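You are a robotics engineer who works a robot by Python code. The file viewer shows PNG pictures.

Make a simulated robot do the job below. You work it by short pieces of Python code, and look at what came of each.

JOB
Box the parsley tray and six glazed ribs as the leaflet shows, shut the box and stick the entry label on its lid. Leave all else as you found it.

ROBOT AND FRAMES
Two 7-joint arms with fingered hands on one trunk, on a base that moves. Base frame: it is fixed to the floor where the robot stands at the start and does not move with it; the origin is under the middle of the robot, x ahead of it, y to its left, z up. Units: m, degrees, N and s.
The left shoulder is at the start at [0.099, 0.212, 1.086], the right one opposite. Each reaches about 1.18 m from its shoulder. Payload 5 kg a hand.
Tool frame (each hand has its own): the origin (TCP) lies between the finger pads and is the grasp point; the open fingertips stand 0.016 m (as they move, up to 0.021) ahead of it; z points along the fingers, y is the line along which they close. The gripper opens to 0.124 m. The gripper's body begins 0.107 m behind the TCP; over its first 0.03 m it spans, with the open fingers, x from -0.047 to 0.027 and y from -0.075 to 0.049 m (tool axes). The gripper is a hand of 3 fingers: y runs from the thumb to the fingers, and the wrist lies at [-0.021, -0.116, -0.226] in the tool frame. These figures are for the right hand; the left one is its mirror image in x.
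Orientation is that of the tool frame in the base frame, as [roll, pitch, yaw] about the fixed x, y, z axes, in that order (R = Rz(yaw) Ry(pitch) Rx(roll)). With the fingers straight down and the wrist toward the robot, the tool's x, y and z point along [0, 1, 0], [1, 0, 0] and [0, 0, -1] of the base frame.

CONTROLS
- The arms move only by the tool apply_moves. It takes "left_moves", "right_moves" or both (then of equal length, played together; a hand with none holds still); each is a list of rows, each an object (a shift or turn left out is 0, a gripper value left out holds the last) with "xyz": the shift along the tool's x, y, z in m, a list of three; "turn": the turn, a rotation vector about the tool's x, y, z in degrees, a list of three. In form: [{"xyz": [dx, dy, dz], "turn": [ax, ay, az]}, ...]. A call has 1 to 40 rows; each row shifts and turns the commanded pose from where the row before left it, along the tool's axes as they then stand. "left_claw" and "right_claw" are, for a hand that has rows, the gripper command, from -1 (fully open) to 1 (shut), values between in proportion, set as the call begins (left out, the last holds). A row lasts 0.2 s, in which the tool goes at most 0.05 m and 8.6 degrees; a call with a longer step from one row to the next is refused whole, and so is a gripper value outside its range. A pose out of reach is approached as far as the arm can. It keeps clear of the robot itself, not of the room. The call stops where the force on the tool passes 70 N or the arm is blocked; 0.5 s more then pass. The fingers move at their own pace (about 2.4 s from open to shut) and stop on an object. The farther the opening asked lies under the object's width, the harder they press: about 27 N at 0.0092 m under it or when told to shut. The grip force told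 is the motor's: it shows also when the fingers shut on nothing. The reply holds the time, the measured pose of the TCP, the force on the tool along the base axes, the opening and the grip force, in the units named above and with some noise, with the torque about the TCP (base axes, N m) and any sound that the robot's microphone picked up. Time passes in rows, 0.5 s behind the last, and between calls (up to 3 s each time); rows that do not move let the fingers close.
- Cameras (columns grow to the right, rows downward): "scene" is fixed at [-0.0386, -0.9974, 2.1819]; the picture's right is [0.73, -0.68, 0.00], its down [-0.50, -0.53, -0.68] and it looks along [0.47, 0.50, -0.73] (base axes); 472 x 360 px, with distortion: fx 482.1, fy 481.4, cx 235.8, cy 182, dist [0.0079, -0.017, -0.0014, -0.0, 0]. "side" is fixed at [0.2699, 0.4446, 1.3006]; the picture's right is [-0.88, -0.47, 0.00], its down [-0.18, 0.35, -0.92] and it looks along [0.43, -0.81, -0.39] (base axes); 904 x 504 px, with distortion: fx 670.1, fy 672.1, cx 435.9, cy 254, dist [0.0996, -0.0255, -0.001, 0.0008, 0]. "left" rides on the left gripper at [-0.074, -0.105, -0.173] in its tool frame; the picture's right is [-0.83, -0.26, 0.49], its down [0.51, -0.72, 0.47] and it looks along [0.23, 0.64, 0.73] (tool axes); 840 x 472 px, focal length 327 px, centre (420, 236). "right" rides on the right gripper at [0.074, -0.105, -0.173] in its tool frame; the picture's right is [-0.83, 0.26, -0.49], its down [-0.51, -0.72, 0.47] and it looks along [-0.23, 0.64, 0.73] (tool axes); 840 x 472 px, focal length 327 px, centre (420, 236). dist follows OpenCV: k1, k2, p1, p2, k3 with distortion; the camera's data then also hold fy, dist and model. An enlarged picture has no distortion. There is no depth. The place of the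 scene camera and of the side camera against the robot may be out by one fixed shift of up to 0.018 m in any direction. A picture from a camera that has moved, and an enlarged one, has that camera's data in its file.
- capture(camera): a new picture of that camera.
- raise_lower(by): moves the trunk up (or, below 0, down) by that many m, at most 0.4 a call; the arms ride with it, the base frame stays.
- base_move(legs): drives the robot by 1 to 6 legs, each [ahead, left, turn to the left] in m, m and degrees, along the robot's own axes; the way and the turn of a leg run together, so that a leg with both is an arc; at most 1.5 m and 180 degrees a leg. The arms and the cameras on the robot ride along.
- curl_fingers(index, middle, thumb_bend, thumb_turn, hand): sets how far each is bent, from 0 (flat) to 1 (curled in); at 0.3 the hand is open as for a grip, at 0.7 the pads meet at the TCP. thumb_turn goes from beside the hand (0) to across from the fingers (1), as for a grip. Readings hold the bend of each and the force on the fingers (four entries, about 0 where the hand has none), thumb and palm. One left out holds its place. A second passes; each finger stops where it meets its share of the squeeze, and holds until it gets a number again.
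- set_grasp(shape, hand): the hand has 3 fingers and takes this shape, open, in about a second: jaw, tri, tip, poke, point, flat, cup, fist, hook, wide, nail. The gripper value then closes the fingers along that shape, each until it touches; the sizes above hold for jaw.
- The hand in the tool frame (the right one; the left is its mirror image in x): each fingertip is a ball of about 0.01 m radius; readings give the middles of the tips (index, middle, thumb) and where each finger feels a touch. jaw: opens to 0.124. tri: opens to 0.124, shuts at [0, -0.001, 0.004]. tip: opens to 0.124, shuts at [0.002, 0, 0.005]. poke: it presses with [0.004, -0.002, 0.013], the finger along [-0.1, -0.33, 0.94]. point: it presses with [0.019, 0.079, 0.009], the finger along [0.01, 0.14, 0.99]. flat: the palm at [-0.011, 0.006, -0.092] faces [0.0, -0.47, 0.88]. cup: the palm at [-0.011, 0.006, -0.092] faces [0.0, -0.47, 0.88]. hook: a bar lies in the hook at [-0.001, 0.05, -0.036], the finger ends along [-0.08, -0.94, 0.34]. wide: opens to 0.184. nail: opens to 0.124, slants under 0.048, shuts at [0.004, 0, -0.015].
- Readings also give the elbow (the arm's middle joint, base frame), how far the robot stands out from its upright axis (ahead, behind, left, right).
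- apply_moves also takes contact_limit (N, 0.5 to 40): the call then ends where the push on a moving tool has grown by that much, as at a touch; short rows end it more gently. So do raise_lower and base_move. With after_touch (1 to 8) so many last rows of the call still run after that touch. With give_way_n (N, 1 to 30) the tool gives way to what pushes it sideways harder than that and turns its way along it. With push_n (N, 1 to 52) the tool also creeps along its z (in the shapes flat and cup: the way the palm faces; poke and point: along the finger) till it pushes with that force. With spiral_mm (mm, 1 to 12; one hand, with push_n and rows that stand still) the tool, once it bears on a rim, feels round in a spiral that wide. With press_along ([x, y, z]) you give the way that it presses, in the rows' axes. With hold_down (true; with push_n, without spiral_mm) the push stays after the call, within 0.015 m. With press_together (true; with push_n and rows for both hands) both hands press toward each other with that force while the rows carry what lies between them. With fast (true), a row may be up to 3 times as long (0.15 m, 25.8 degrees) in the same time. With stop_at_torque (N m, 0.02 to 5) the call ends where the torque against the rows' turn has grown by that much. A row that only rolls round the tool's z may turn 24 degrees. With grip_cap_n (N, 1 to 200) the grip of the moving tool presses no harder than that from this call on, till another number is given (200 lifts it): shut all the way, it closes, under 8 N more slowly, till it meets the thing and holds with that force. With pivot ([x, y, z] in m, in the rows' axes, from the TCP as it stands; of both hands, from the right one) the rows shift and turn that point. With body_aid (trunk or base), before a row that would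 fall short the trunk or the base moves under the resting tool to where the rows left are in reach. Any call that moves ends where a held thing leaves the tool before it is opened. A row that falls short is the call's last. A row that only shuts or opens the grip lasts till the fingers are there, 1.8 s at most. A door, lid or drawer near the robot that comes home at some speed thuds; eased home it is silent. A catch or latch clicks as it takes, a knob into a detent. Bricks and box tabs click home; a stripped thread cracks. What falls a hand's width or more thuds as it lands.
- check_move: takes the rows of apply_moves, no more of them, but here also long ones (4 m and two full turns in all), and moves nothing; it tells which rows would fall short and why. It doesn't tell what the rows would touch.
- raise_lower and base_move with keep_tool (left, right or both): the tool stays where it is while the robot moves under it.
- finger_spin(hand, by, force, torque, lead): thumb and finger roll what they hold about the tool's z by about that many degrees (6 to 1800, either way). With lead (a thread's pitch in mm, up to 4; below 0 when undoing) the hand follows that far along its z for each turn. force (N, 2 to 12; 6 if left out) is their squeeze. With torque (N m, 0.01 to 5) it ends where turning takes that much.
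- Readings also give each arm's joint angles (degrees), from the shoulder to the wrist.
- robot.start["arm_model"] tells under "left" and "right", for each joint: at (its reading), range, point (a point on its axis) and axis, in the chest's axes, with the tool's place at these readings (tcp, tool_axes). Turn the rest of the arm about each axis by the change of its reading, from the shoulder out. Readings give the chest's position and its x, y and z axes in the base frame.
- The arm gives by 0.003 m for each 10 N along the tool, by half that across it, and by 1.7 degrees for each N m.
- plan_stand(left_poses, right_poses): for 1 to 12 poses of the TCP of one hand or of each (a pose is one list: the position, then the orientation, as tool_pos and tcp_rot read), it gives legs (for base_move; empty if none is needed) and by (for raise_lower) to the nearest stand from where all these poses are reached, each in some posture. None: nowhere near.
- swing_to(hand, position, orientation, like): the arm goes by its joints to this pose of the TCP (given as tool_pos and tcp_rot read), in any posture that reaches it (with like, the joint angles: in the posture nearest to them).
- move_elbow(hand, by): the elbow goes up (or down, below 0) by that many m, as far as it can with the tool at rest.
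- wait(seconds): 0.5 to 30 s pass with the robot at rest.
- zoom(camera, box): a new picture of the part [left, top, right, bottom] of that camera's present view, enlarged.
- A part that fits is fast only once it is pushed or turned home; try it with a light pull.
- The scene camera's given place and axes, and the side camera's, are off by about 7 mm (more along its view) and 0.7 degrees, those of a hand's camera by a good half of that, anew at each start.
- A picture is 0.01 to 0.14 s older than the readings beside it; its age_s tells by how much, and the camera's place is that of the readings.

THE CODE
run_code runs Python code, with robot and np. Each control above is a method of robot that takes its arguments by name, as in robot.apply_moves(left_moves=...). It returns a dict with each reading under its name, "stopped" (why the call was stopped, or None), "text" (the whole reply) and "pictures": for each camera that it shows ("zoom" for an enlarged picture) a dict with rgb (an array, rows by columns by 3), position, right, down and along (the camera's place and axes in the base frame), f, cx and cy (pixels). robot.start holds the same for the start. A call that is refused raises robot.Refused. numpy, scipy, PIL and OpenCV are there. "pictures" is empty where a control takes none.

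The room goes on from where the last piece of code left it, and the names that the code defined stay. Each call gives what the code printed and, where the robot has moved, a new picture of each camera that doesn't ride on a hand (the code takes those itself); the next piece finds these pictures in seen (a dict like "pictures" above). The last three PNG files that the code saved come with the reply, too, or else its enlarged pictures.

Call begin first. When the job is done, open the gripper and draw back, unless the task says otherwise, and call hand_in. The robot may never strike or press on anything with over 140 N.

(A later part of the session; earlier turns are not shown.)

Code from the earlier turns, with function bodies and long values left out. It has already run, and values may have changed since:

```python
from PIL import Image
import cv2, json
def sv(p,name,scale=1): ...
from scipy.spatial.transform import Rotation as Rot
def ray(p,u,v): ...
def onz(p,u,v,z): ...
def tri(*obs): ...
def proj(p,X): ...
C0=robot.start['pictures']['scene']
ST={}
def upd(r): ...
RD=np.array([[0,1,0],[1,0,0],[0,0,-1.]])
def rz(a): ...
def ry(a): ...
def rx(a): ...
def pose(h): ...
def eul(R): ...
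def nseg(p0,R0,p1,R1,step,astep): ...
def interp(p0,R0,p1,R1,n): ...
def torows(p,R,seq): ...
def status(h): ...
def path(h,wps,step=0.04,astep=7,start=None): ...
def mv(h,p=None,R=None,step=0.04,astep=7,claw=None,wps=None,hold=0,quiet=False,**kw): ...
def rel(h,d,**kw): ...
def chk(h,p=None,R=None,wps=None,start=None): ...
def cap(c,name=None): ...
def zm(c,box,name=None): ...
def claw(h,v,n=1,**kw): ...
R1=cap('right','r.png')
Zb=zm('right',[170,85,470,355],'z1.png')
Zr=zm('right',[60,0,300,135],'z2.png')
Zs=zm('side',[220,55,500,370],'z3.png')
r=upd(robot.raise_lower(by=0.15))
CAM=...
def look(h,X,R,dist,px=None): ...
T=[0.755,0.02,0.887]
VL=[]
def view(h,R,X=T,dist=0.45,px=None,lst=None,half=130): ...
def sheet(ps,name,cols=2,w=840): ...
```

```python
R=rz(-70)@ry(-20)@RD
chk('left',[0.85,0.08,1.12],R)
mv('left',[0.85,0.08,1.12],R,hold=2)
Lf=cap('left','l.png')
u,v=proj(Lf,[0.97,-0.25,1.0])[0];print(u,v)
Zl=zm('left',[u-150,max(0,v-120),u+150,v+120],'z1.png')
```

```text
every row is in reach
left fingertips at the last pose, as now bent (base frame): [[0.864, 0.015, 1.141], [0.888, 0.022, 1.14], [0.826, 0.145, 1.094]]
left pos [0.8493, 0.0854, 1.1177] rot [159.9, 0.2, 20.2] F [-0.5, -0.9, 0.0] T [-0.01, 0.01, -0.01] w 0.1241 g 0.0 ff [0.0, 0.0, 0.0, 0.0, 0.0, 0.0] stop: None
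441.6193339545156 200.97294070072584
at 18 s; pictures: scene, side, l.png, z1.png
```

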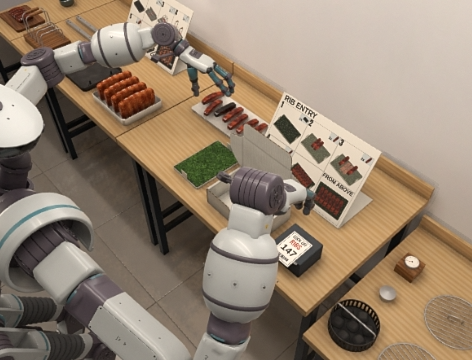

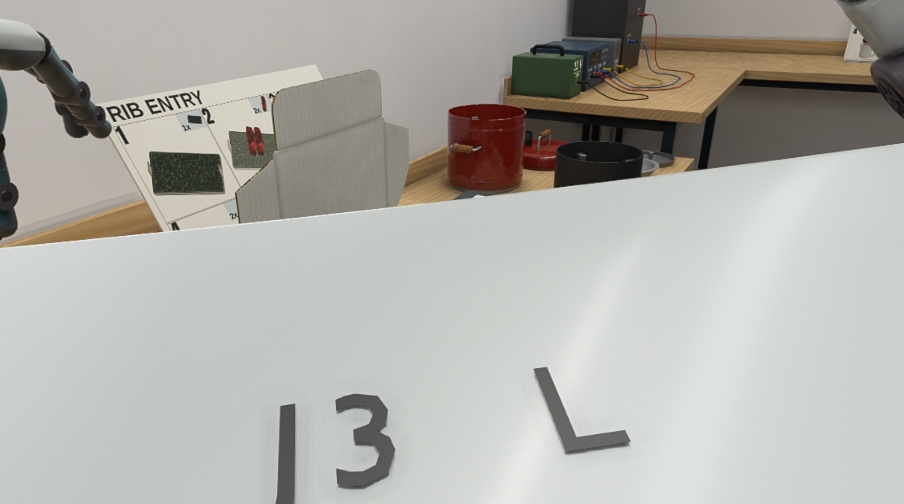

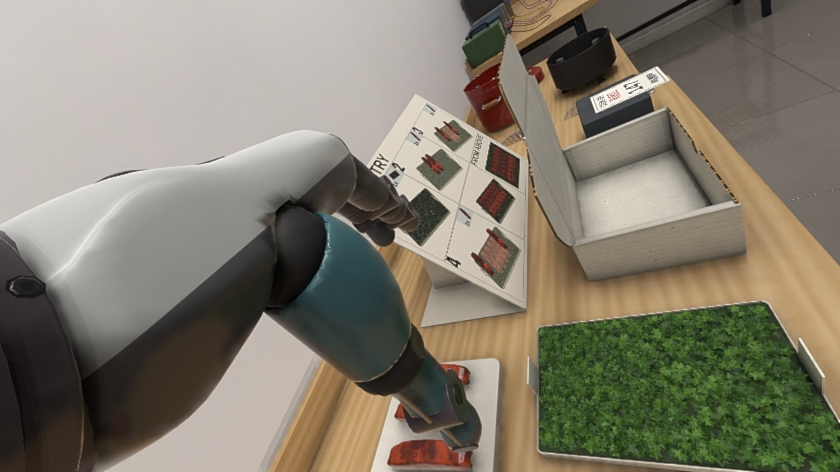

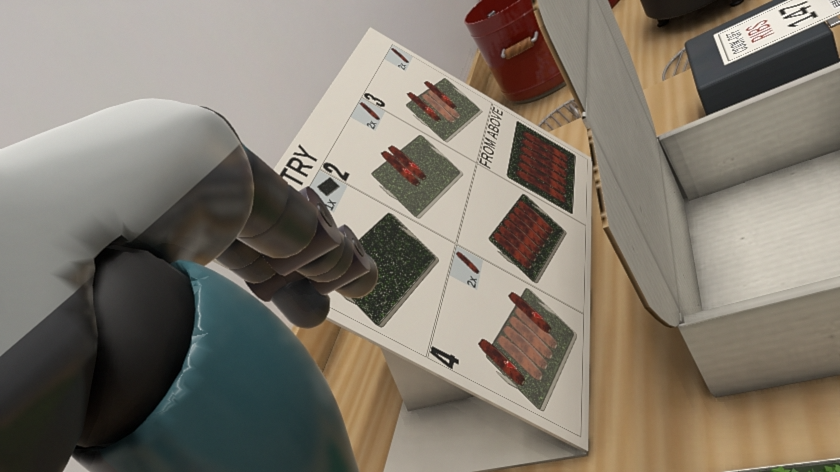

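```python
Zl2=zm('left',[462,130,542,230],'z1.png')
VL.append((Lf,zm('left',[520,280,840,472])))
```

```text
at 18 s; pictures: z1.png
```

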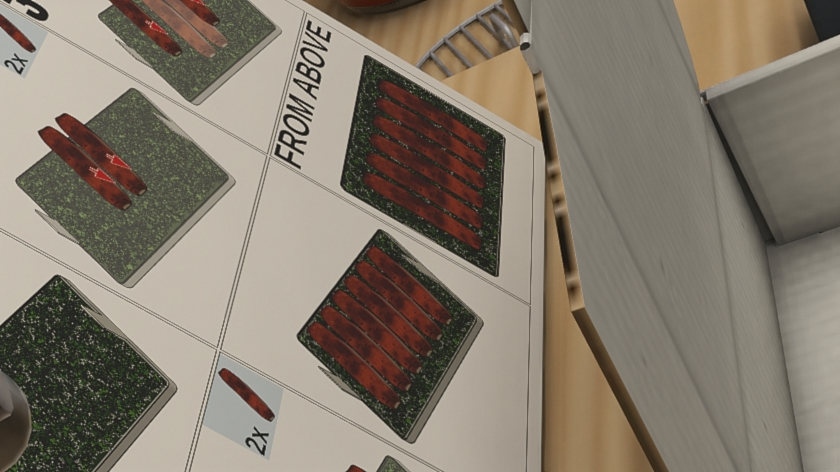

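```python
src=np.float32([[340,187],[365,53],[506,134],[499,279]])
s=4
dst=np.float32([[40,40],[40+215*s,40],[40+215*s,40+140*s],[40,40+140*s]])
W=cv2.warpPerspective(Zl2['rgb'],cv2.getPerspectiveTransform(src,dst),(215*s+80,140*s+80),flags=cv2.INTER_CUBIC)
W=np.clip(W.astype(float)*1.8,0,255).astype(np.uint8)
sv(W,'w.png')
```

```text
at 18 s; pictures: w.png
```

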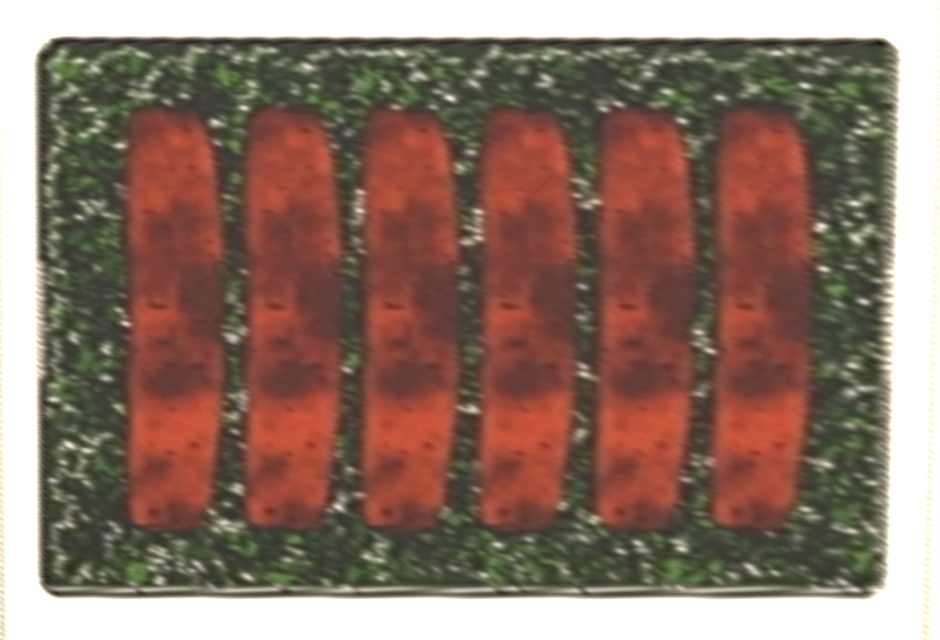

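```python
view('left',rz(-40)@ry(12)@rx(20)@RD,lst=VL)
view('left',rz(-10)@rx(-25)@RD,lst=VL)
view('left',rz(-20)@ry(-30)@RD,lst=VL,dist=0.40,px=(620,300))
mv('left',[0.70,0.38,1.15],RD)
VR=[]
mv('right',[0.55,-0.25,1.22],RD)
view('right',RD,lst=VR,dist=0.47)
view('right',rz(-40)@RD,lst=VR)
view('right',rz(-75)@RD,lst=VR)
view('right',rz(-30)@ry(-25)@RD,lst=VR,dist=0.42,px=(220,300))
view('right',rz(-20)@rx(25)@RD,lst=VR)
view('right',rz(-20)@rx(-15)@ry(10)@RD,lst=VR)
sheet([v[0] for v in VL[5:]+VR],'s.png',3,600)
```

```text
left pos [0.7447, 0.1125, 1.1554] rot [-167.3, -19.6, 45.8] F [-0.1, 0.4, 0.3] T [0.01, 0.01, -0.01] w 0.1241 g 0.2 ff [0.0, 0.0, 0.0, 0.0, 0.0, 0.1] stop: None
left pos [0.6738, 0.2555, 1.0131] rot [179.8, 24.8, 79.8] F [0.0, -0.6, 0.5] T [-0.01, 0.02, -0.01] w 0.1241 g 0.0 ff [0.1, 0.1, 0.1, 0.0, 0.1, 0.0] stop: None
left pos [0.6959, 0.1869, 1.0616] rot [150.1, 0.0, 69.8] F [0.6, 0.9, -0.7] T [-0.03, 0.0, 0.0] w 0.1241 g 0.2 ff [0.1, 0.0, 0.0, 0.0, 0.0, 0.1] stop: None
left pos [0.6979, 0.3808, 1.1466] rot [-179.9, 0.3, 90.0] F [0.0, -0.5, -0.8] T [-0.01, -0.01, 0.01] w 0.1241 g 0.1 ff [0.1, 0.0, 0.1, 0.0, 0.0, 0.0] stop: None
right pos [0.5519, -0.2477, 1.2215] rot [-179.6, 0.3, 90.1] F [0.6, 0.6, -0.1] T [-0.04, 0.01, 0.01] w 0.1236 g 0.1 ff [0.0, 0.1, 0.1, 0.1, 0.0, 0.0] stop: None
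right pos [0.6246, -0.1322, 1.1129] rot [179.9, -0.4, 89.6] F [0.4, -0.4, 0.7] T [0.0, 0.04, 0.01] w 0.1236 g 0.0 ff [0.1, 0.0, 0.0, 0.0, 0.0, 0.0] stop: None
skip right hand would fall short: row 2 (row 2: joint 2 at its end (1 is at the shoulder); short by 0.03 m and 9.0 degrees; another posture of the arm reaches the last pose; with body_aid the robot looks for a place from which the rows are in reach)
right fingertips at the last pose, as now bent (base frame): [[0.624, -0.053, 1.092], [0.609, -0.073, 1.091], [0.508, 0.032, 1.093]]
skip right hand would fall short: row 2, 3, 4 (row 2: joint 2 at its end (1 is at the shoulder); short by 0.023 m and 7.0 degrees; another posture of the arm reaches the last pose; with body_aid the robot looks for a place from which the rows are in reach)
right fingertips at the last pose, as now bent (base frame): [[0.606, 0.033, 1.092], [0.582, 0.026, 1.091], [0.559, 0.169, 1.094]]
skip right hand would fall short: row 2 (row 2: joint 2, 6 at its end (1 is at the shoulder); short by 0.022 m and 8.0 degrees; another posture of the arm reaches the last pose; with body_aid the robot looks for a place from which the rows are in reach)
right fingertips at the last pose, as now bent (base frame): [[0.65, -0.07, 1.111], [0.639, -0.093, 1.11], [0.533, -0.013, 1.051]]
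skip right hand would fall short: row 2 (row 2: joint 4 at its end (1 is at the shoulder); short by 0.017 m and 5.0 degrees; the last pose is in reach with the trunk moved by 0.05 m; with body_aid the robot looks for a place from which the rows are in reach)
right fingertips at the last pose, as now bent (base frame): [[0.632, -0.161, 1.015], [0.625, -0.182, 1.003], [0.494, -0.121, 1.012]]
skip right hand would fall short: row 2 (row 2: joint 2 at its end (1 is at the shoulder); short by 0.028 m and 7.0 degrees; another posture of the arm reaches the last pose; with body_aid the robot looks for a place from which the rows are in reach)
right fingertips at the last pose, as now bent (base frame): [[0.71, -0.049, 1.127], [0.703, -0.072, 1.132], [0.577, -0.003, 1.154]]
at 30 s; pictures: scene, side, s.png
```

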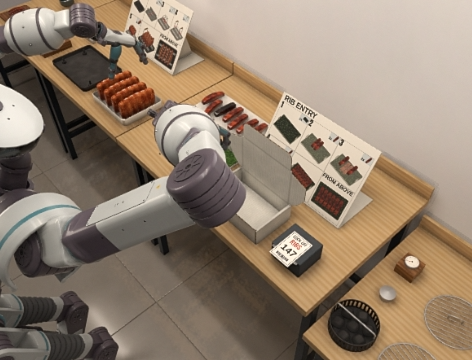

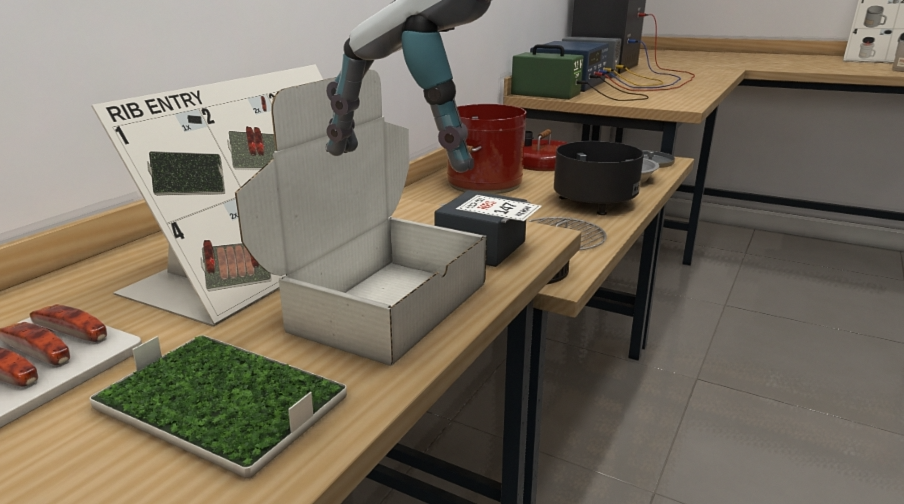

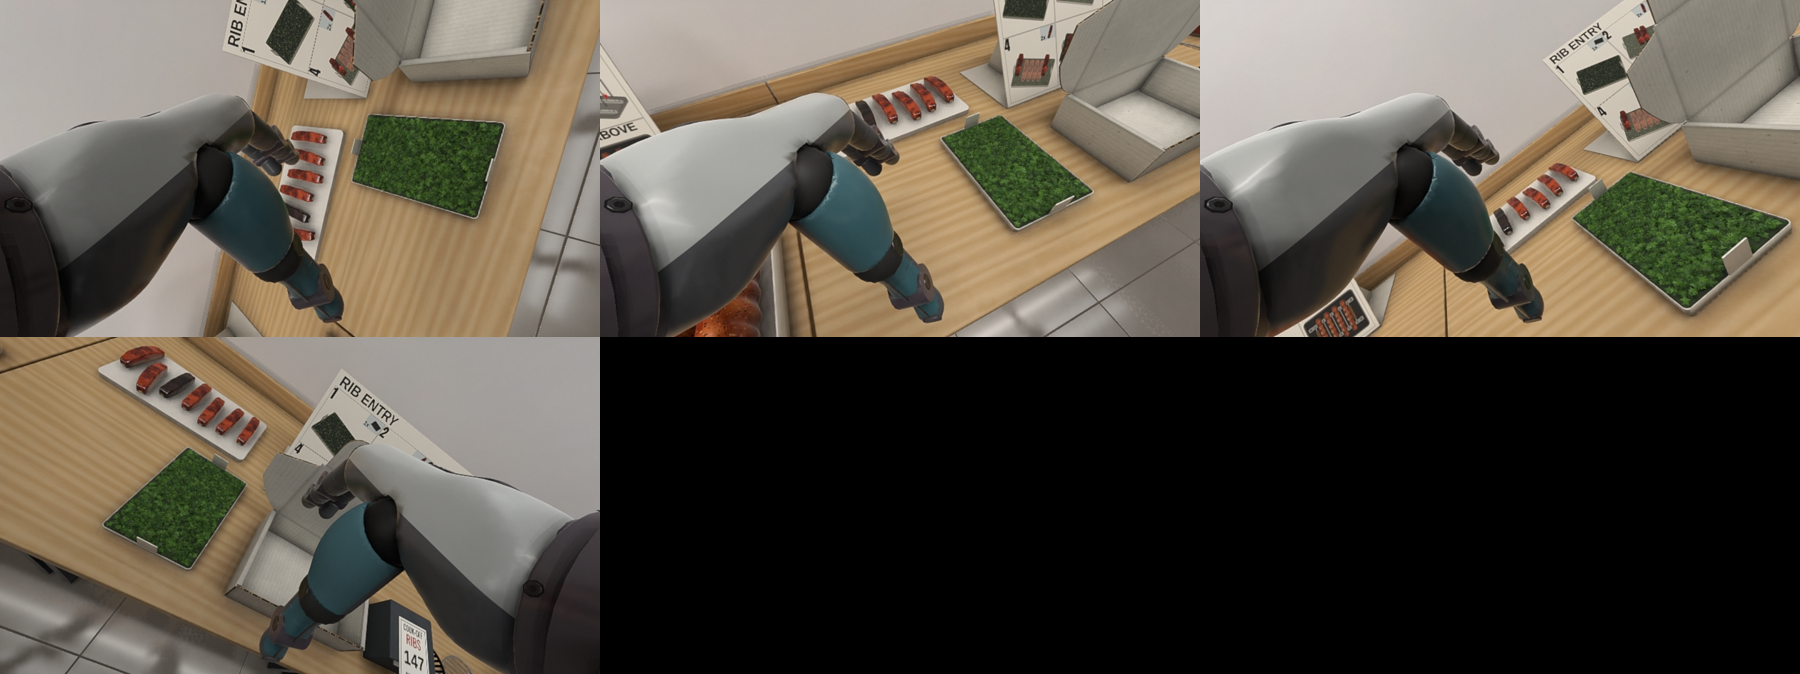

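```python
mv('right',[0.58,-0.2,1.2],RD)
print(ST['right_elbow'],ST['right_joint angles'])
r=upd(robot.move_elbow(hand='right',by=-0.2));print(ST['right_elbow'],ST['right_joint angles'])
view('right',rz(15)@RD,lst=VR,dist=0.58)
view('right',rz(-25)@RD,lst=VR,dist=0.48)
view('right',rz(-5)@rx(-15)@ry(-15)@RD,lst=VR,dist=0.5,px=(200,260))
mv('right',[0.55,-0.5,1.22],RD)
print(ST['right_elbow'],ST['right_joint angles'])
ZS=zm('side',[80,320,360,485])
def rect(p,x0,x1,y0,y1,z,res):
    xs=np.arange(x1,x0,-res);ys=np.arange(y1,y0,-res)
    Y,X=np.meshgrid(ys,xs);P=np.stack([X.ravel(),Y.ravel(),np.full(X.size,z)],1)
    uv=proj(p,P).reshape(X.shape+(2,)).astype(np.float32)
    return cv2.remap(p['rgb'],uv[...,0],uv[...,1],cv2.INTER_CUBIC),uv
ims=[rect(v[1],0.63,0.88,-0.07,0.11,0.888,0.0005)[0] for v in VL+VR+[(0,ZS)]]
while len(ims)%5:ims.append(ims[0]*0)
sv(np.vstack([np.hstack(ims[i:i+5]) for i in range(0,len(ims),5)]),'s.png')
```

```text
right pos [0.5777, -0.2015, 1.2012] rot [179.5, 0.0, 90.2] F [-0.8, 0.7, -0.2] T [-0.02, 0.03, -0.02] w 0.1236 g 0.0 ff [0.1, 0.0, 0.0, 0.1, 0.1, 0.0] stop: None
[0.2232, -0.5883, 1.4875] [2.6, 124.7, 45.2, 133.3, 86.5, -63.8, 72.7]
[0.3231, -0.6221, 1.2863] [-52.4, 117.8, 109.6, 133.1, 77.2, -94.6, 68.0]
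right pos [0.6162, -0.1889, 1.2039] rot [-179.7, 0.2, 105.0] F [-0.2, 0.4, 1.7] T [0.01, 0.02, 0.01] w 0.1236 g 0.0 ff [0.1, 0.0, 0.1, 0.1, 0.0, 0.1] stop: None
right pos [0.5665, -0.0576, 1.1201] rot [179.9, -0.4, 64.8] F [0.0, -0.5, -0.1] T [-0.02, 0.02, 0.0] w 0.1236 g 0.0 ff [0.0, 0.1, 0.1, 0.0, 0.1, 0.0] stop: None
right pos [0.6087, -0.0903, 1.1845] rot [165.0, 15.1, 85.2] F [0.8, 0.1, -0.4] T [0.01, 0.01, 0.02] w 0.1236 g 0.0 ff [0.1, 0.1, 0.0, 0.0, 0.0, 0.1] stop: None
right pos [0.5456, -0.5013, 1.2185] rot [-179.9, 0.0, 89.7] F [-0.4, 0.1, 0.7] T [0.03, 0.05, -0.01] w 0.1236 g 0.1 ff [0.0, 0.0, 0.0, 0.0, 0.0, 0.0] stop: None
[0.079, -0.6913, 1.236] [-20.9, 86.0, 78.3, 121.0, 86.2, -84.6, 27.4]
at 42 s; pictures: scene, side, s.png
```

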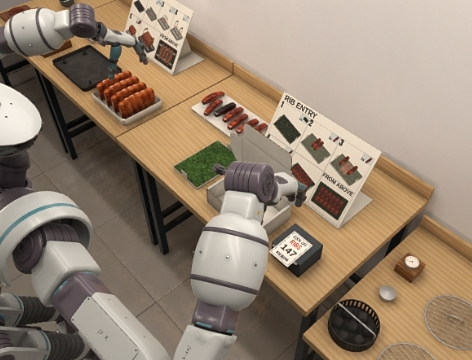

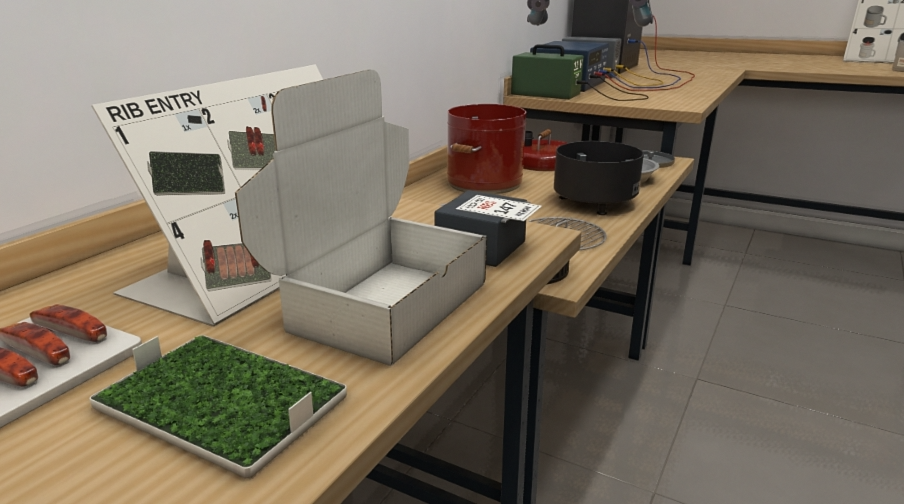

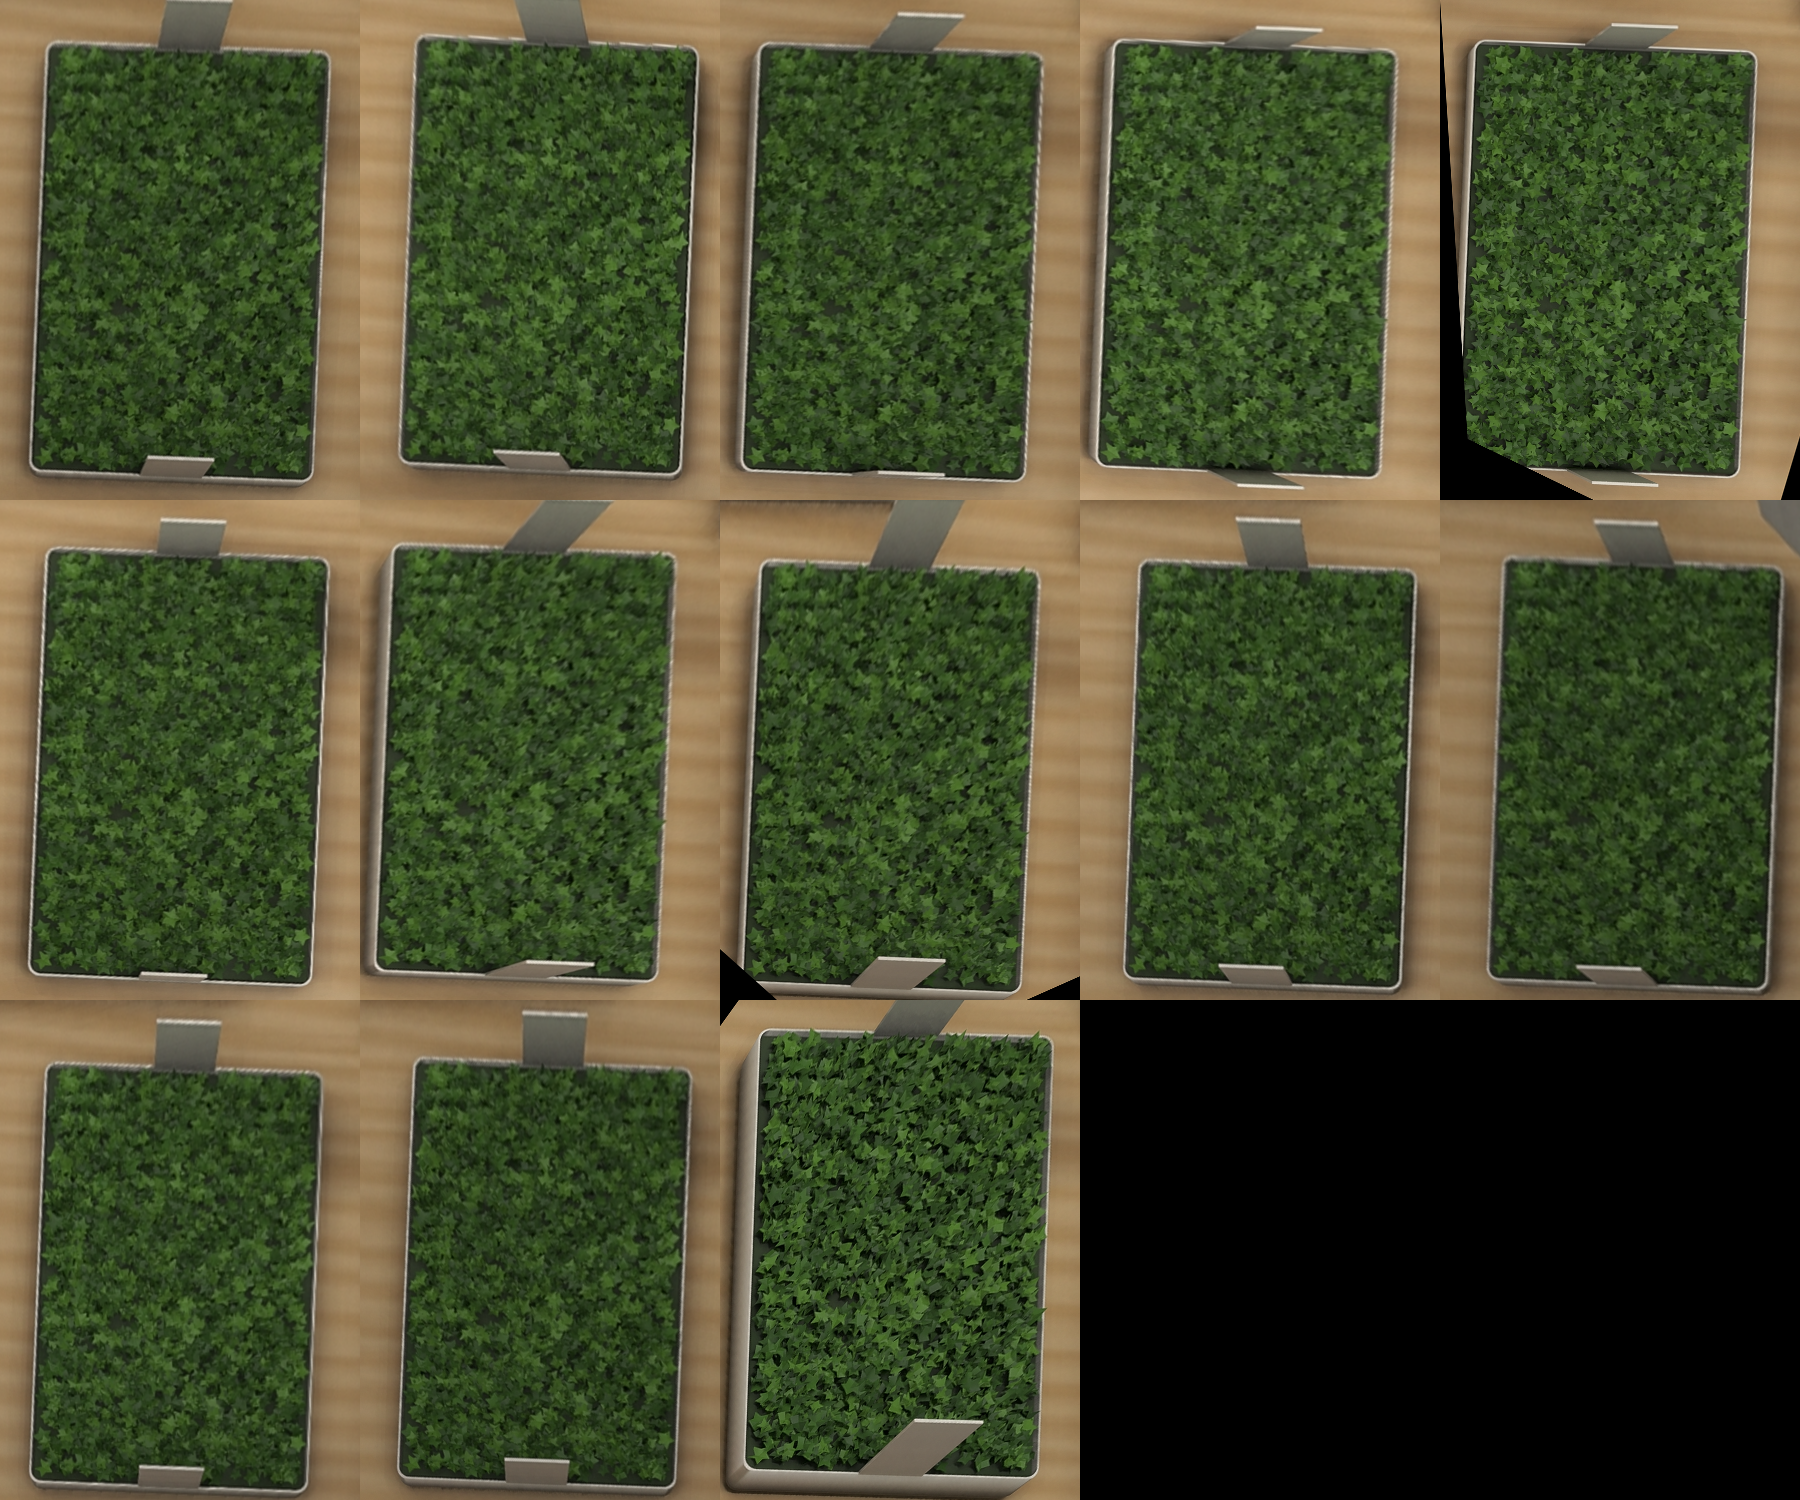

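```python
from scipy.optimize import least_squares
views=[('left',v[1]) for v in VL]+[('right',v[1]) for v in VR]+[('side',ZS)]
RE=[rect(p,0.63,0.88,-0.07,0.11,0.888,0.0005) for c,p in views]
G=[cv2.GaussianBlur(r[0][...,1].astype(np.float32),(0,0),1.2) for r in RE]
ref=5;obs=[];pts=[]
for i in range(85,440,40):
  for j in range(80,300,40):
    t=G[ref][i-22:i+23,j-22:j+23];k=len(pts);pts.append([0.88-i*0.0005,0.11-j*0.0005,0.888])
    for vi,g in enumerate(G):
        a,b=max(0,i-52),max(0,j-52)
        m=cv2.matchTemplate(g[a:i+53,b:j+53],t,cv2.TM_CCOEFF_NORMED);_,mx,_,(u,v)=cv2.minMaxLoc(m)
        if mx<0.5 or u in(0,m.shape[1]-1) or v in (0,m.shape[0]-1):continue
        du=0.5*(m[v,u-1]-m[v,u+1])/(m[v,u-1]-2*mx+m[v,u+1]);dv=0.5*(m[v-1,u]-m[v+1,u])/(m[v-1,u]-2*mx+m[v+1,u])
        X=[0.88-(a+v+dv+22)*0.0005,0.11-(b+u+du+22)*0.0005,0.888]
        obs.append((vi,k,*proj(views[vi][1],X)[0]))
obs=np.array(obs);pts=np.array(pts);print(np.bincount(obs[:,0].astype(int)))
def corr(p,d):
    A=np.array([p['right'],p['down'],p['along']]).T
    A2=A@Rot.from_rotvec(d[3:6]).as_matrix()
    q=dict(p);q['position']=np.array(p['position'])+A@d[:3];q['right'],q['down'],q['along']=A2.T;return q
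ci={'left':0,'right':1,'side':2};nv=len(views)
def res(x):
    D=x[:18].reshape(3,6);E=x[18:18+6*nv].reshape(nv,6);P=x[18+6*nv:].reshape(-1,3);out=[]
    for vi,(c,p) in enumerate(views):
        o=obs[obs[:,0]==vi]
        if len(o)==0:continue
        q=corr(p,D[ci[c]]+E[vi]);out.append(((proj(q,P[o[:,1].astype(int)])-o[:,2:])/p['f']*0.45/0.0003).ravel())
    out+= [(D/np.array([[.004]*3+[.007]*3]*2+[[.012]*3+[.012]*3])).ravel(),(E/np.array([.0004]*3+[.0012]*3)).ravel(),(P[:,2]-P[:,2].mean())/0.001]
    return np.concatenate(out)
x0=np.r_[np.zeros(18+6*nv),pts.ravel()]
sol=least_squares(res,x0,loss='soft_l1',x_scale=0.001,max_nfev=30)
D=sol.x[:18].reshape(3,6);print(D[:,:3]*1000,np.degrees(D[:,3:]));E=sol.x[18:18+6*nv].reshape(nv,6);print(E*1000)
P=sol.x[18+6*nv:].reshape(-1,3);print(P.mean(0),P[:,2].std(),np.sqrt(np.mean(sol.fun**2)))
print(np.sqrt(np.diag(np.linalg.inv(sol.jac.T@sol.jac)))[:18]*1000)
```

```text
[54 54 54 54 54 54 54 54 54 54 54 54 54]
[[-2.8629  0.8076  1.3955]
 [ 1.8934 -5.1833 -6.1326]
 [-2.894  10.4437  5.6957]] [[-0.3092 -0.0483  0.0612]
 [ 0.0069  0.0144  0.0371]
 [-0.2517  0.0926  0.2675]]
[[ 0.2639  0.0509  0.0471  0.1246  1.1257  1.0449]
 [-0.2583  0.4166 -0.4622 -0.8412 -0.3877 -0.7149]
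 [-0.0195  0.185   0.0437 -0.5529  0.2947  0.5972]
 [-0.0595  0.2581 -0.245  -0.511   0.1289  0.6178]
 [ 0.0057 -0.0076 -0.1353  0.2002  0.2772  0.0306]
 [-0.0886 -0.695   0.4403  1.2525 -0.6352 -0.5988]
 [ 0.056  -0.3511  0.0475  0.0887  0.6256 -1.125 ]
 [-0.2045 -0.0618  0.2668  0.249  -1.4254  0.1185]
 [-0.2703 -0.0521  0.0242 -0.1526 -0.6197  0.3517]
 [ 0.0431 -0.2192  0.5195  0.2212  0.6494  0.4143]
 [ 0.1171  0.164  -0.0319 -0.3364  0.1623 -0.0449]
 [ 0.0864  0.0615 -0.7058  0.2699 -0.1701 -0.7814]
 [-0.0032  0.0112  0.0032 -0.0383  0.0222  0.0516]]
[0.7656 0.0215 0.8764] 0.0002241227119524392 0.26016171991917497
[0.93   0.6908 1.1745 1.5275 1.421  1.7401 1.068  0.9321 1.4468 1.8252 1.8765 1.9591 1.9716 2.0136 2.8876 2.8543 2.7914 2.5074]
at 42 s; pictures: none, as the robot has not moved
```

```python
DC={'left':D[0],'right':D[1],'side':D[2],'scene':np.zeros(6)}
def cap(c,name=None):
    p=corr(robot.capture(camera=c)['pictures'][c],DC[c])
    if name:sv(p,name)
    return p
def zm(c,box,name=None):
    p=corr(robot.zoom(camera=c,box=[int(b) for b in box])['pictures']['zoom'],DC[c])
    if name:sv(p,name)
    return p
Zsc=corr(Zs,DC['side']);Zbc=corr(Zb,DC['right']);Zrc=corr(Zr,DC['right'])
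for n,a,b in [('back left top',(323,356),(325,179)),('back right top',(499,260),(535,306)),('front left top',(499,405),(204,300)),('front right top',(655,291),(475,442)),
 ('front left bot',(502,496),(204,334)),('inner back right floor',(502,332),(506,331)),('lid top left',(313,154),(367,70)),('lid top right',(489,98),(603,224)),
 ('left flap tip',(251,219),(285,49)),('notch',(580,353),(348,381))]:
    print(n,tri((Zsc,*a),(Zbc,*b)))
VLc=[corr(v[1],DC['left']) for v in VL];ZSc=corr(ZS,DC['side'])
print('near tab L',tri((VLc[0],494,370),(VLc[1],1195-840,369),(VLc[2],620,766-472),(VLc[3],1478-840,674-472)))
print('near tab R',tri((VLc[0],551,346),(VLc[1],1248-840,380),(VLc[2],640,714-472),(VLc[3],1461-840,632-472)))
print('far tab L',tri((VLc[0],330,135),(VLc[1],1272-840,90),(VLc[2],270,684-472),(VLc[3],1107-840,747-472)))
print('far tab R',tri((VLc[0],367,116),(VLc[1],1321-840,87),(VLc[2],288,650-472),(VLc[3],1105-840,711-472)))
sv(ZS,'z1.png')
def grid(im,x1,y1,res,stp=0.02):
    im=im.copy();H,Wd=im.shape[:2]
    for k in range(int(np.floor(x1/stp)),-200,-1):
        i=int(round((x1-k*stp)/res))
        if i>=H:break
        cv2.line(im,(0,i),(8,i),(0,255,255),1);cv2.putText(im,'%.2f'%(k*stp),(9,i+4),0,0.4,(0,255,255),1)
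    for k in range(int(np.floor(y1/stp)),-200,-1):
        j=int(round((y1-k*stp)/res))
        if j>=Wd:break
        cv2.line(im,(j,0),(j,8),(0,255,255),1);cv2.putText(im,'%.2f'%(k*stp),(j-15,20),0,0.4,(0,255,255),1)
    return im
sv(np.hstack([grid(rect(p,0.63,0.89,-0.07,0.12,0.875,0.0004)[0],0.89,0.12,0.0004) for p in (VLc[5],VLc[3],ZSc)]),'s.png')
```

```text
back left top (array([ 0.7885, -0.1228,  0.9386]), array([0.0012, 0.0012]))
back right top (array([ 0.7807, -0.3622,  0.9392]), array([0.0005, 0.0005]))
front left top (array([ 0.6302, -0.1168,  0.9389]), array([0.0003, 0.0003]))
front right top (array([ 0.6236, -0.3614,  0.9381]), array([0.0011, 0.0011]))
front left bot (array([ 0.6303, -0.1159,  0.8665]), array([0.0002, 0.0002]))
inner back right floor (array([ 0.7786, -0.3586,  0.8684]), array([0.0005, 0.0005]))
lid top left (array([ 0.7885, -0.1332,  1.0922]), array([0.0005, 0.0005]))
lid top right (array([ 0.7823, -0.355 ,  1.092 ]), array([0.001, 0.001]))
left flap tip (array([ 0.7903, -0.0689,  1.0621]), array([0.001, 0.001]))
notch (array([ 0.6303, -0.2412,  0.9259]), array([0.0025, 0.0025]))
near tab L (array([0.6465, 0.0424, 0.902 ]), array([0.0004, 0.0006, 0.0016, 0.0012]))
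near tab R (array([0.645 , 0.0111, 0.9028]), array([0.0003, 0.0008, 0.0004, 0.0002]))
far tab L (array([0.8656, 0.0334, 0.9023]), array([0.0013, 0.0008, 0.0014, 0.001 ]))
far tab R (array([0.8646, 0.0017, 0.9016]), array([0.0006, 0.0011, 0.0004, 0.0005]))
at 42 s; pictures: z1.png, s.png
```

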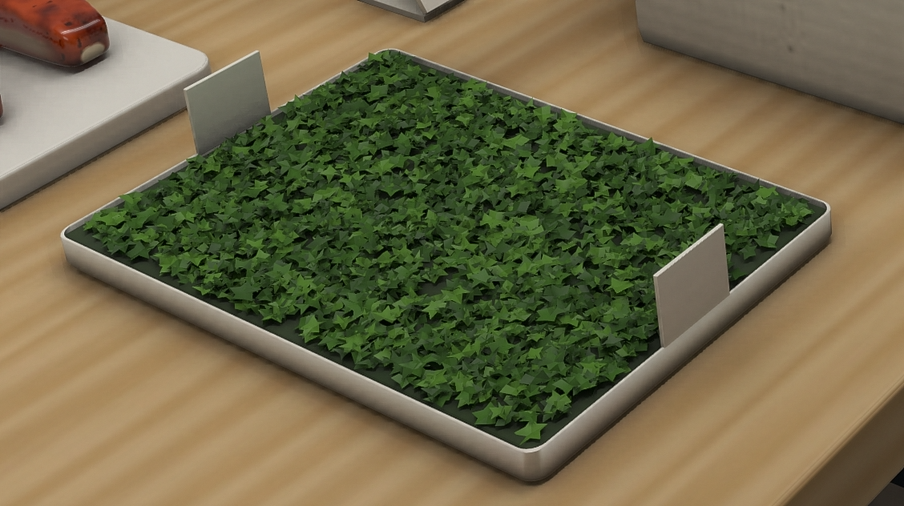

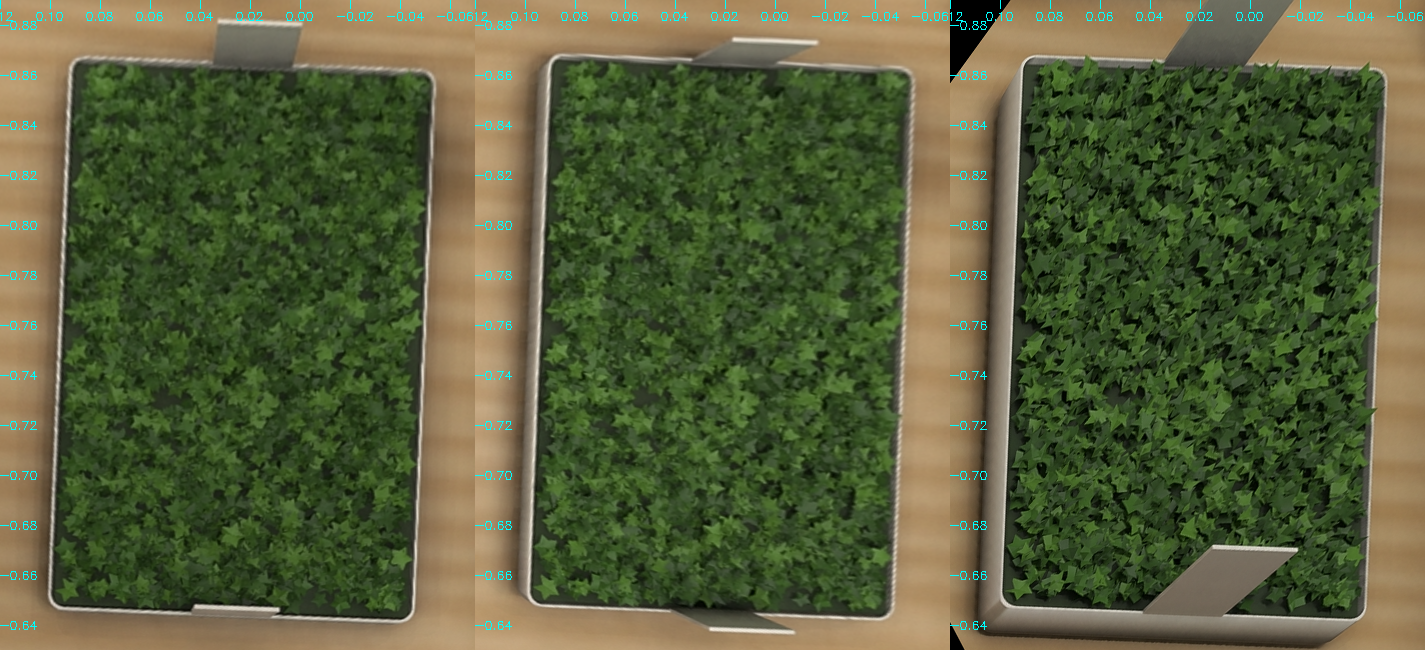

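```python
Rp=rz(28)@rx(-20)@RD
print(Rp)
chk('right',[0.52,-0.08,1.05],Rp)
mv('right',wps=[([0.52,-0.15,1.15],rz(28)@RD),([0.52,-0.08,1.05],Rp)])
def prof(h='right',cam='side',x=0.0,res=0.0005):
    p,R=pose(h);f=cap(cam);c=proj(f,[p+R@np.array([0,y,z]) for y in(-0.14,0.14) for z in(-0.16,0.03)])
    z=zm(cam,[max(0,c[:,0].min()),max(0,c[:,1].min()),min(904,c[:,0].max()),min(504,c[:,1].max())])
    ys=np.arange(-0.14,0.14,res);zs=np.arange(-0.16,0.03,res);Y,Z=np.meshgrid(ys,zs)
    P=p+np.stack([np.full(Y.size,x),Y.ravel(),Z.ravel()],1)@R.T
    uv=proj(z,P).reshape(Y.shape+(2,)).astype(np.float32);im=cv2.remap(z['rgb'],uv[...,0],uv[...,1],cv2.INTER_CUBIC)
    ov=im.copy()
    for y in np.arange(-0.12,0.13,0.02):cv2.line(ov,(int((y+0.14)/res),0),(int((y+0.14)/res),im.shape[0]),(0,255,255) if abs(y)>1e-6 else(255,0,0),1)
    for zz in np.arange(-0.14,0.03,0.02):cv2.line(ov,(0,int((zz+0.16)/res)),(im.shape[1],int((zz+0.16)/res)),(0,255,255) if abs(zz)>1e-6 else(255,0,0),1)
    im=cv2.addWeighted(im,0.7,ov,0.3,0)
    for t in ST[h+'_fingertips']:cv2.circle(im,(int((t[1]+0.14)/res),int((t[2]+0.16)/res)),int(0.01/res),(255,255,0),1)
    cv2.putText(im,ST[h+'_shape']+' %.3f'%ST[h+'_gripper_width'],(5,20),0,0.6,(255,0,0),2)
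    print(ST[h+'_shape'],ST[h+'_gripper_width'],ST[h+'_fingertips'],ST[h+'_bend'])
    return im
def shape(h,s):return upd(robot.set_grasp(shape=s,hand=h))
def cl(h,v,n=1,**kw):return upd(robot.apply_moves(**{h+'_moves':[{'xyz':[0,0,0]}]*n,h+'_claw':v},**kw))
ims=[prof()]
cl('right',0.6,3);ims.append(prof())
shape('right','wide');ims.append(prof())
shape('right','tip');ims.append(prof())
cl('right',0.6,3);ims.append(prof())
shape('right','nail');cl('right',0.6,3);ims.append(prof())
sv(np.vstack([np.hstack(ims[:3]),np.hstack(ims[3:])]),'s.png')
```

```text
[[-0.4412  0.8829  0.1606]
 [ 0.8297  0.4695 -0.302 ]
 [-0.342   0.     -0.9397]]
right hand would fall short: row 4, 5 (row 4: joint 4 at its end (1 is at the shoulder); short by 0.081 m and 6.0 degrees; the last pose is in reach with the trunk moved by 0.05 m; with body_aid the robot looks for a place from which the rows are in reach)
right fingertips at the last pose, as now bent (base frame): [[0.58, -0.039, 1.045], [0.593, -0.059, 1.052], [0.458, -0.113, 1.05]]
right pos [0.5224, -0.1069, 1.0966] rot [-179.7, 11.3, 118.2] F [0.4, -0.6, 0.7] T [0.03, 0.0, 0.03] w 0.1236 g 0.0 ff [0.0, 0.0, 0.0, 0.0, 0.0, 0.0] stop: None
jaw 0.1236 [[0.0089, 0.0712, 0.0039], [-0.0154, 0.0732, 0.0048], [0.0006, -0.0718, 0.0018]] [0.3, 0.3, 0.3, 0.97]
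jaw 0.0247 [[0.0076, 0.0216, 0.0042], [-0.0152, 0.0216, 0.0053], [-0.0001, -0.0219, 0.0034]] [0.63, 0.62, 0.62, 1.0]
wide 0.1748 [[0.0081, 0.0963, -0.0154], [-0.0152, 0.0986, -0.0163], [-0.0021, -0.0999, -0.0161]] [0.18, 0.18, 0.02, 1.0]
tip 0.117 [[0.001, 0.0731, 0.0018], [-0.0121, -0.0032, -0.0553], [0.0016, -0.0741, 0.0018]] [0.29, 0.92, 0.28, 0.96]
tip 0.0227 [[0.0023, 0.0219, 0.0047], [-0.0129, -0.0039, -0.0569], [0.0002, -0.0233, 0.0036]] [0.6, 0.93, 0.63, 1.0]
nail 0.0246 [[0.0047, 0.0226, -0.0132], [-0.0128, -0.0037, -0.056], [0.0027, -0.023, -0.0162]] [0.72, 0.93, 0.5, 1.0]
at 57 s; pictures: scene, side, s.png
```

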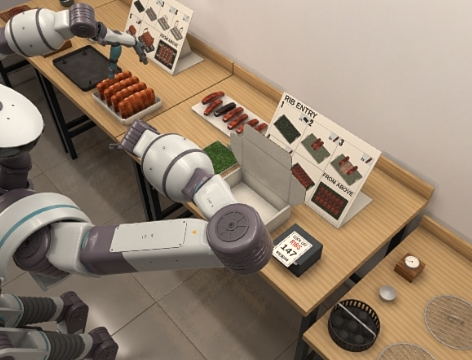

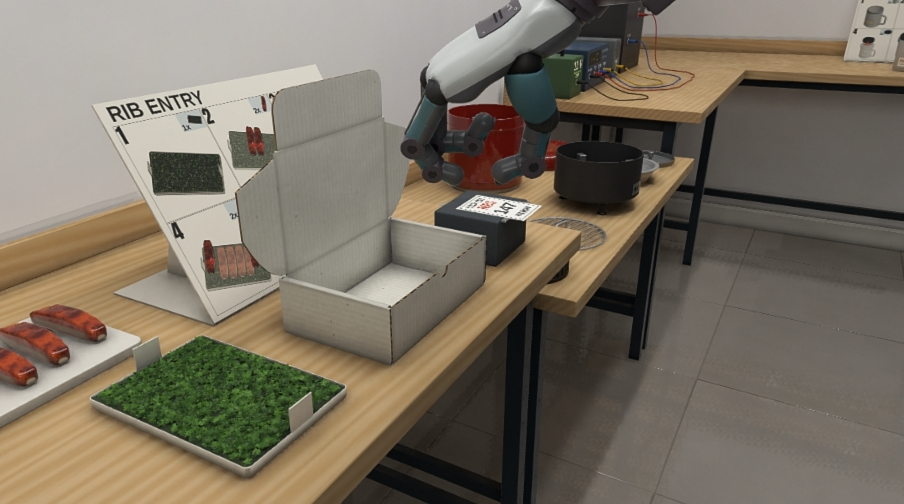

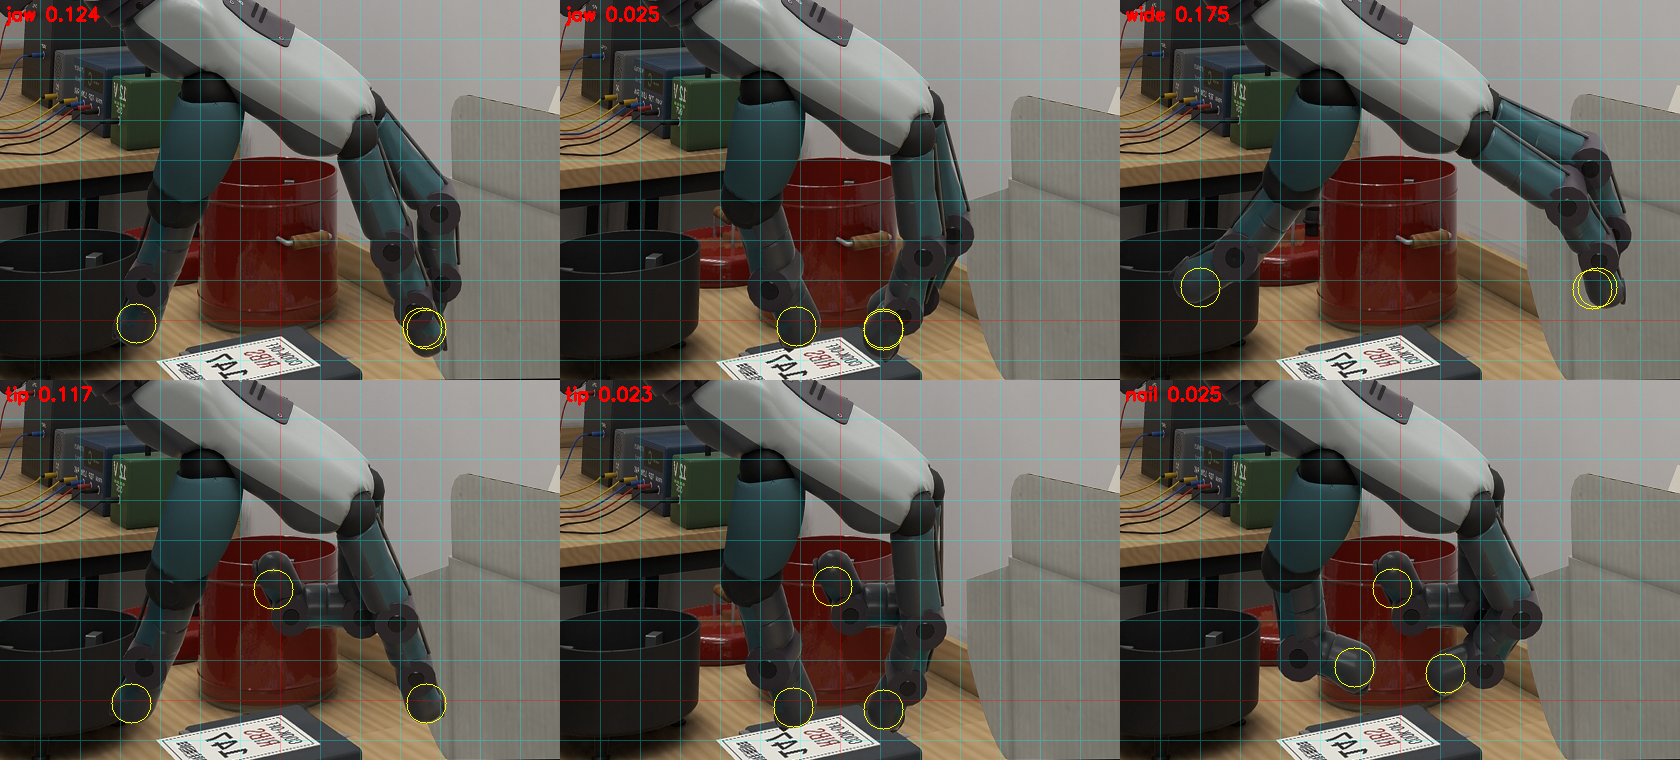

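```python
_mv=mv
def mv(h,p=None,R=None,wps=None,check=True,**kw):
    if check:
        c=robot.check_move(**{h+'_moves':path(h,wps or [(p,R)],0.1,20)})
        if 'every row is in reach' not in c['text']:
            print(c['text']);raise RuntimeError('out of reach')
    return _mv(h,p,R,wps=wps,**kw)
shape('right','jaw')
mv('right',wps=[([0.55,-0.2,1.2],rz(20)@RD),([0.55,-0.55,1.2],RD)])
def snap(h,X,half=100,name=None):
    f=cap(h);u,v=proj(f,X)[0];a=half*1.5
    return zm(h,[max(0,u-a),max(0,v-half),min(f['rgb'].shape[1],u+a),min(f['rgb'].shape[0],v+half)],name)
RV=[]
for X,R,d in [([0.98,0.06,0.89],rz(-20)@ry(15)@RD,0.36),([0.98,0.2,0.89],rz(-20)@ry(15)@RD,0.36),([0.98,0.06,0.89],rz(-75)@RD,0.36),([0.98,0.2,0.89],rz(-75)@RD,0.36)]:
    p=look('left',X,R,d);print(p)
    c=robot.check_move(left_moves=path('left',[(p,R)],0.1,20));print(c['text'])
```

```text
right pos [0.5498, -0.5476, 1.1972] rot [-180.0, -0.1, 90.1] F [0.2, 0.0, 0.3] T [-0.03, 0.01, 0.0] w 0.1168 g 0.0 ff [0.0, 0.1, 0.1, 0.0, 0.1, 0.1] stop: None
[0.9872 0.1974 1.0376]
every row is in reach
left fingertips at the last pose, as now bent (base frame): [[1.048, 0.164, 1.018], [1.057, 0.188, 1.016], [0.922, 0.22, 1.057]]
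[0.9872 0.3374 1.0376]
every row is in reach
left fingertips at the last pose, as now bent (base frame): [[1.048, 0.304, 1.018], [1.057, 0.328, 1.016], [0.922, 0.36, 1.057]]
[1.0871 0.1685 1.0222]
left hand would fall short: row 5 (row 5: the arm is stretched; short by 0.076 m and 13.0 degrees; no clear posture reaches the last pose from here; it does with the base 0.2 m ahead and 0.0 to the left; with body_aid the robot looks for a place from which the rows are in reach)
left fingertips at the last pose, as now bent (base frame): [[1.097, 0.096, 1.02], [1.122, 0.102, 1.019], [1.069, 0.237, 1.022]]
[1.0871 0.3085 1.0222]
left hand would fall short: row 4, 5 (row 4: the arm is stretched; short by 0.003 m and 0.0 degrees; no clear posture reaches the last pose from here; it does with the base 0.2 m ahead and 0.0 to the left; with body_aid the robot looks for a place from which the rows are in reach)
left fingertips at the last pose, as now bent (base frame): [[1.097, 0.236, 1.02], [1.122, 0.242, 1.019], [1.069, 0.377, 1.022]]
at 62 s; pictures: scene, side
```

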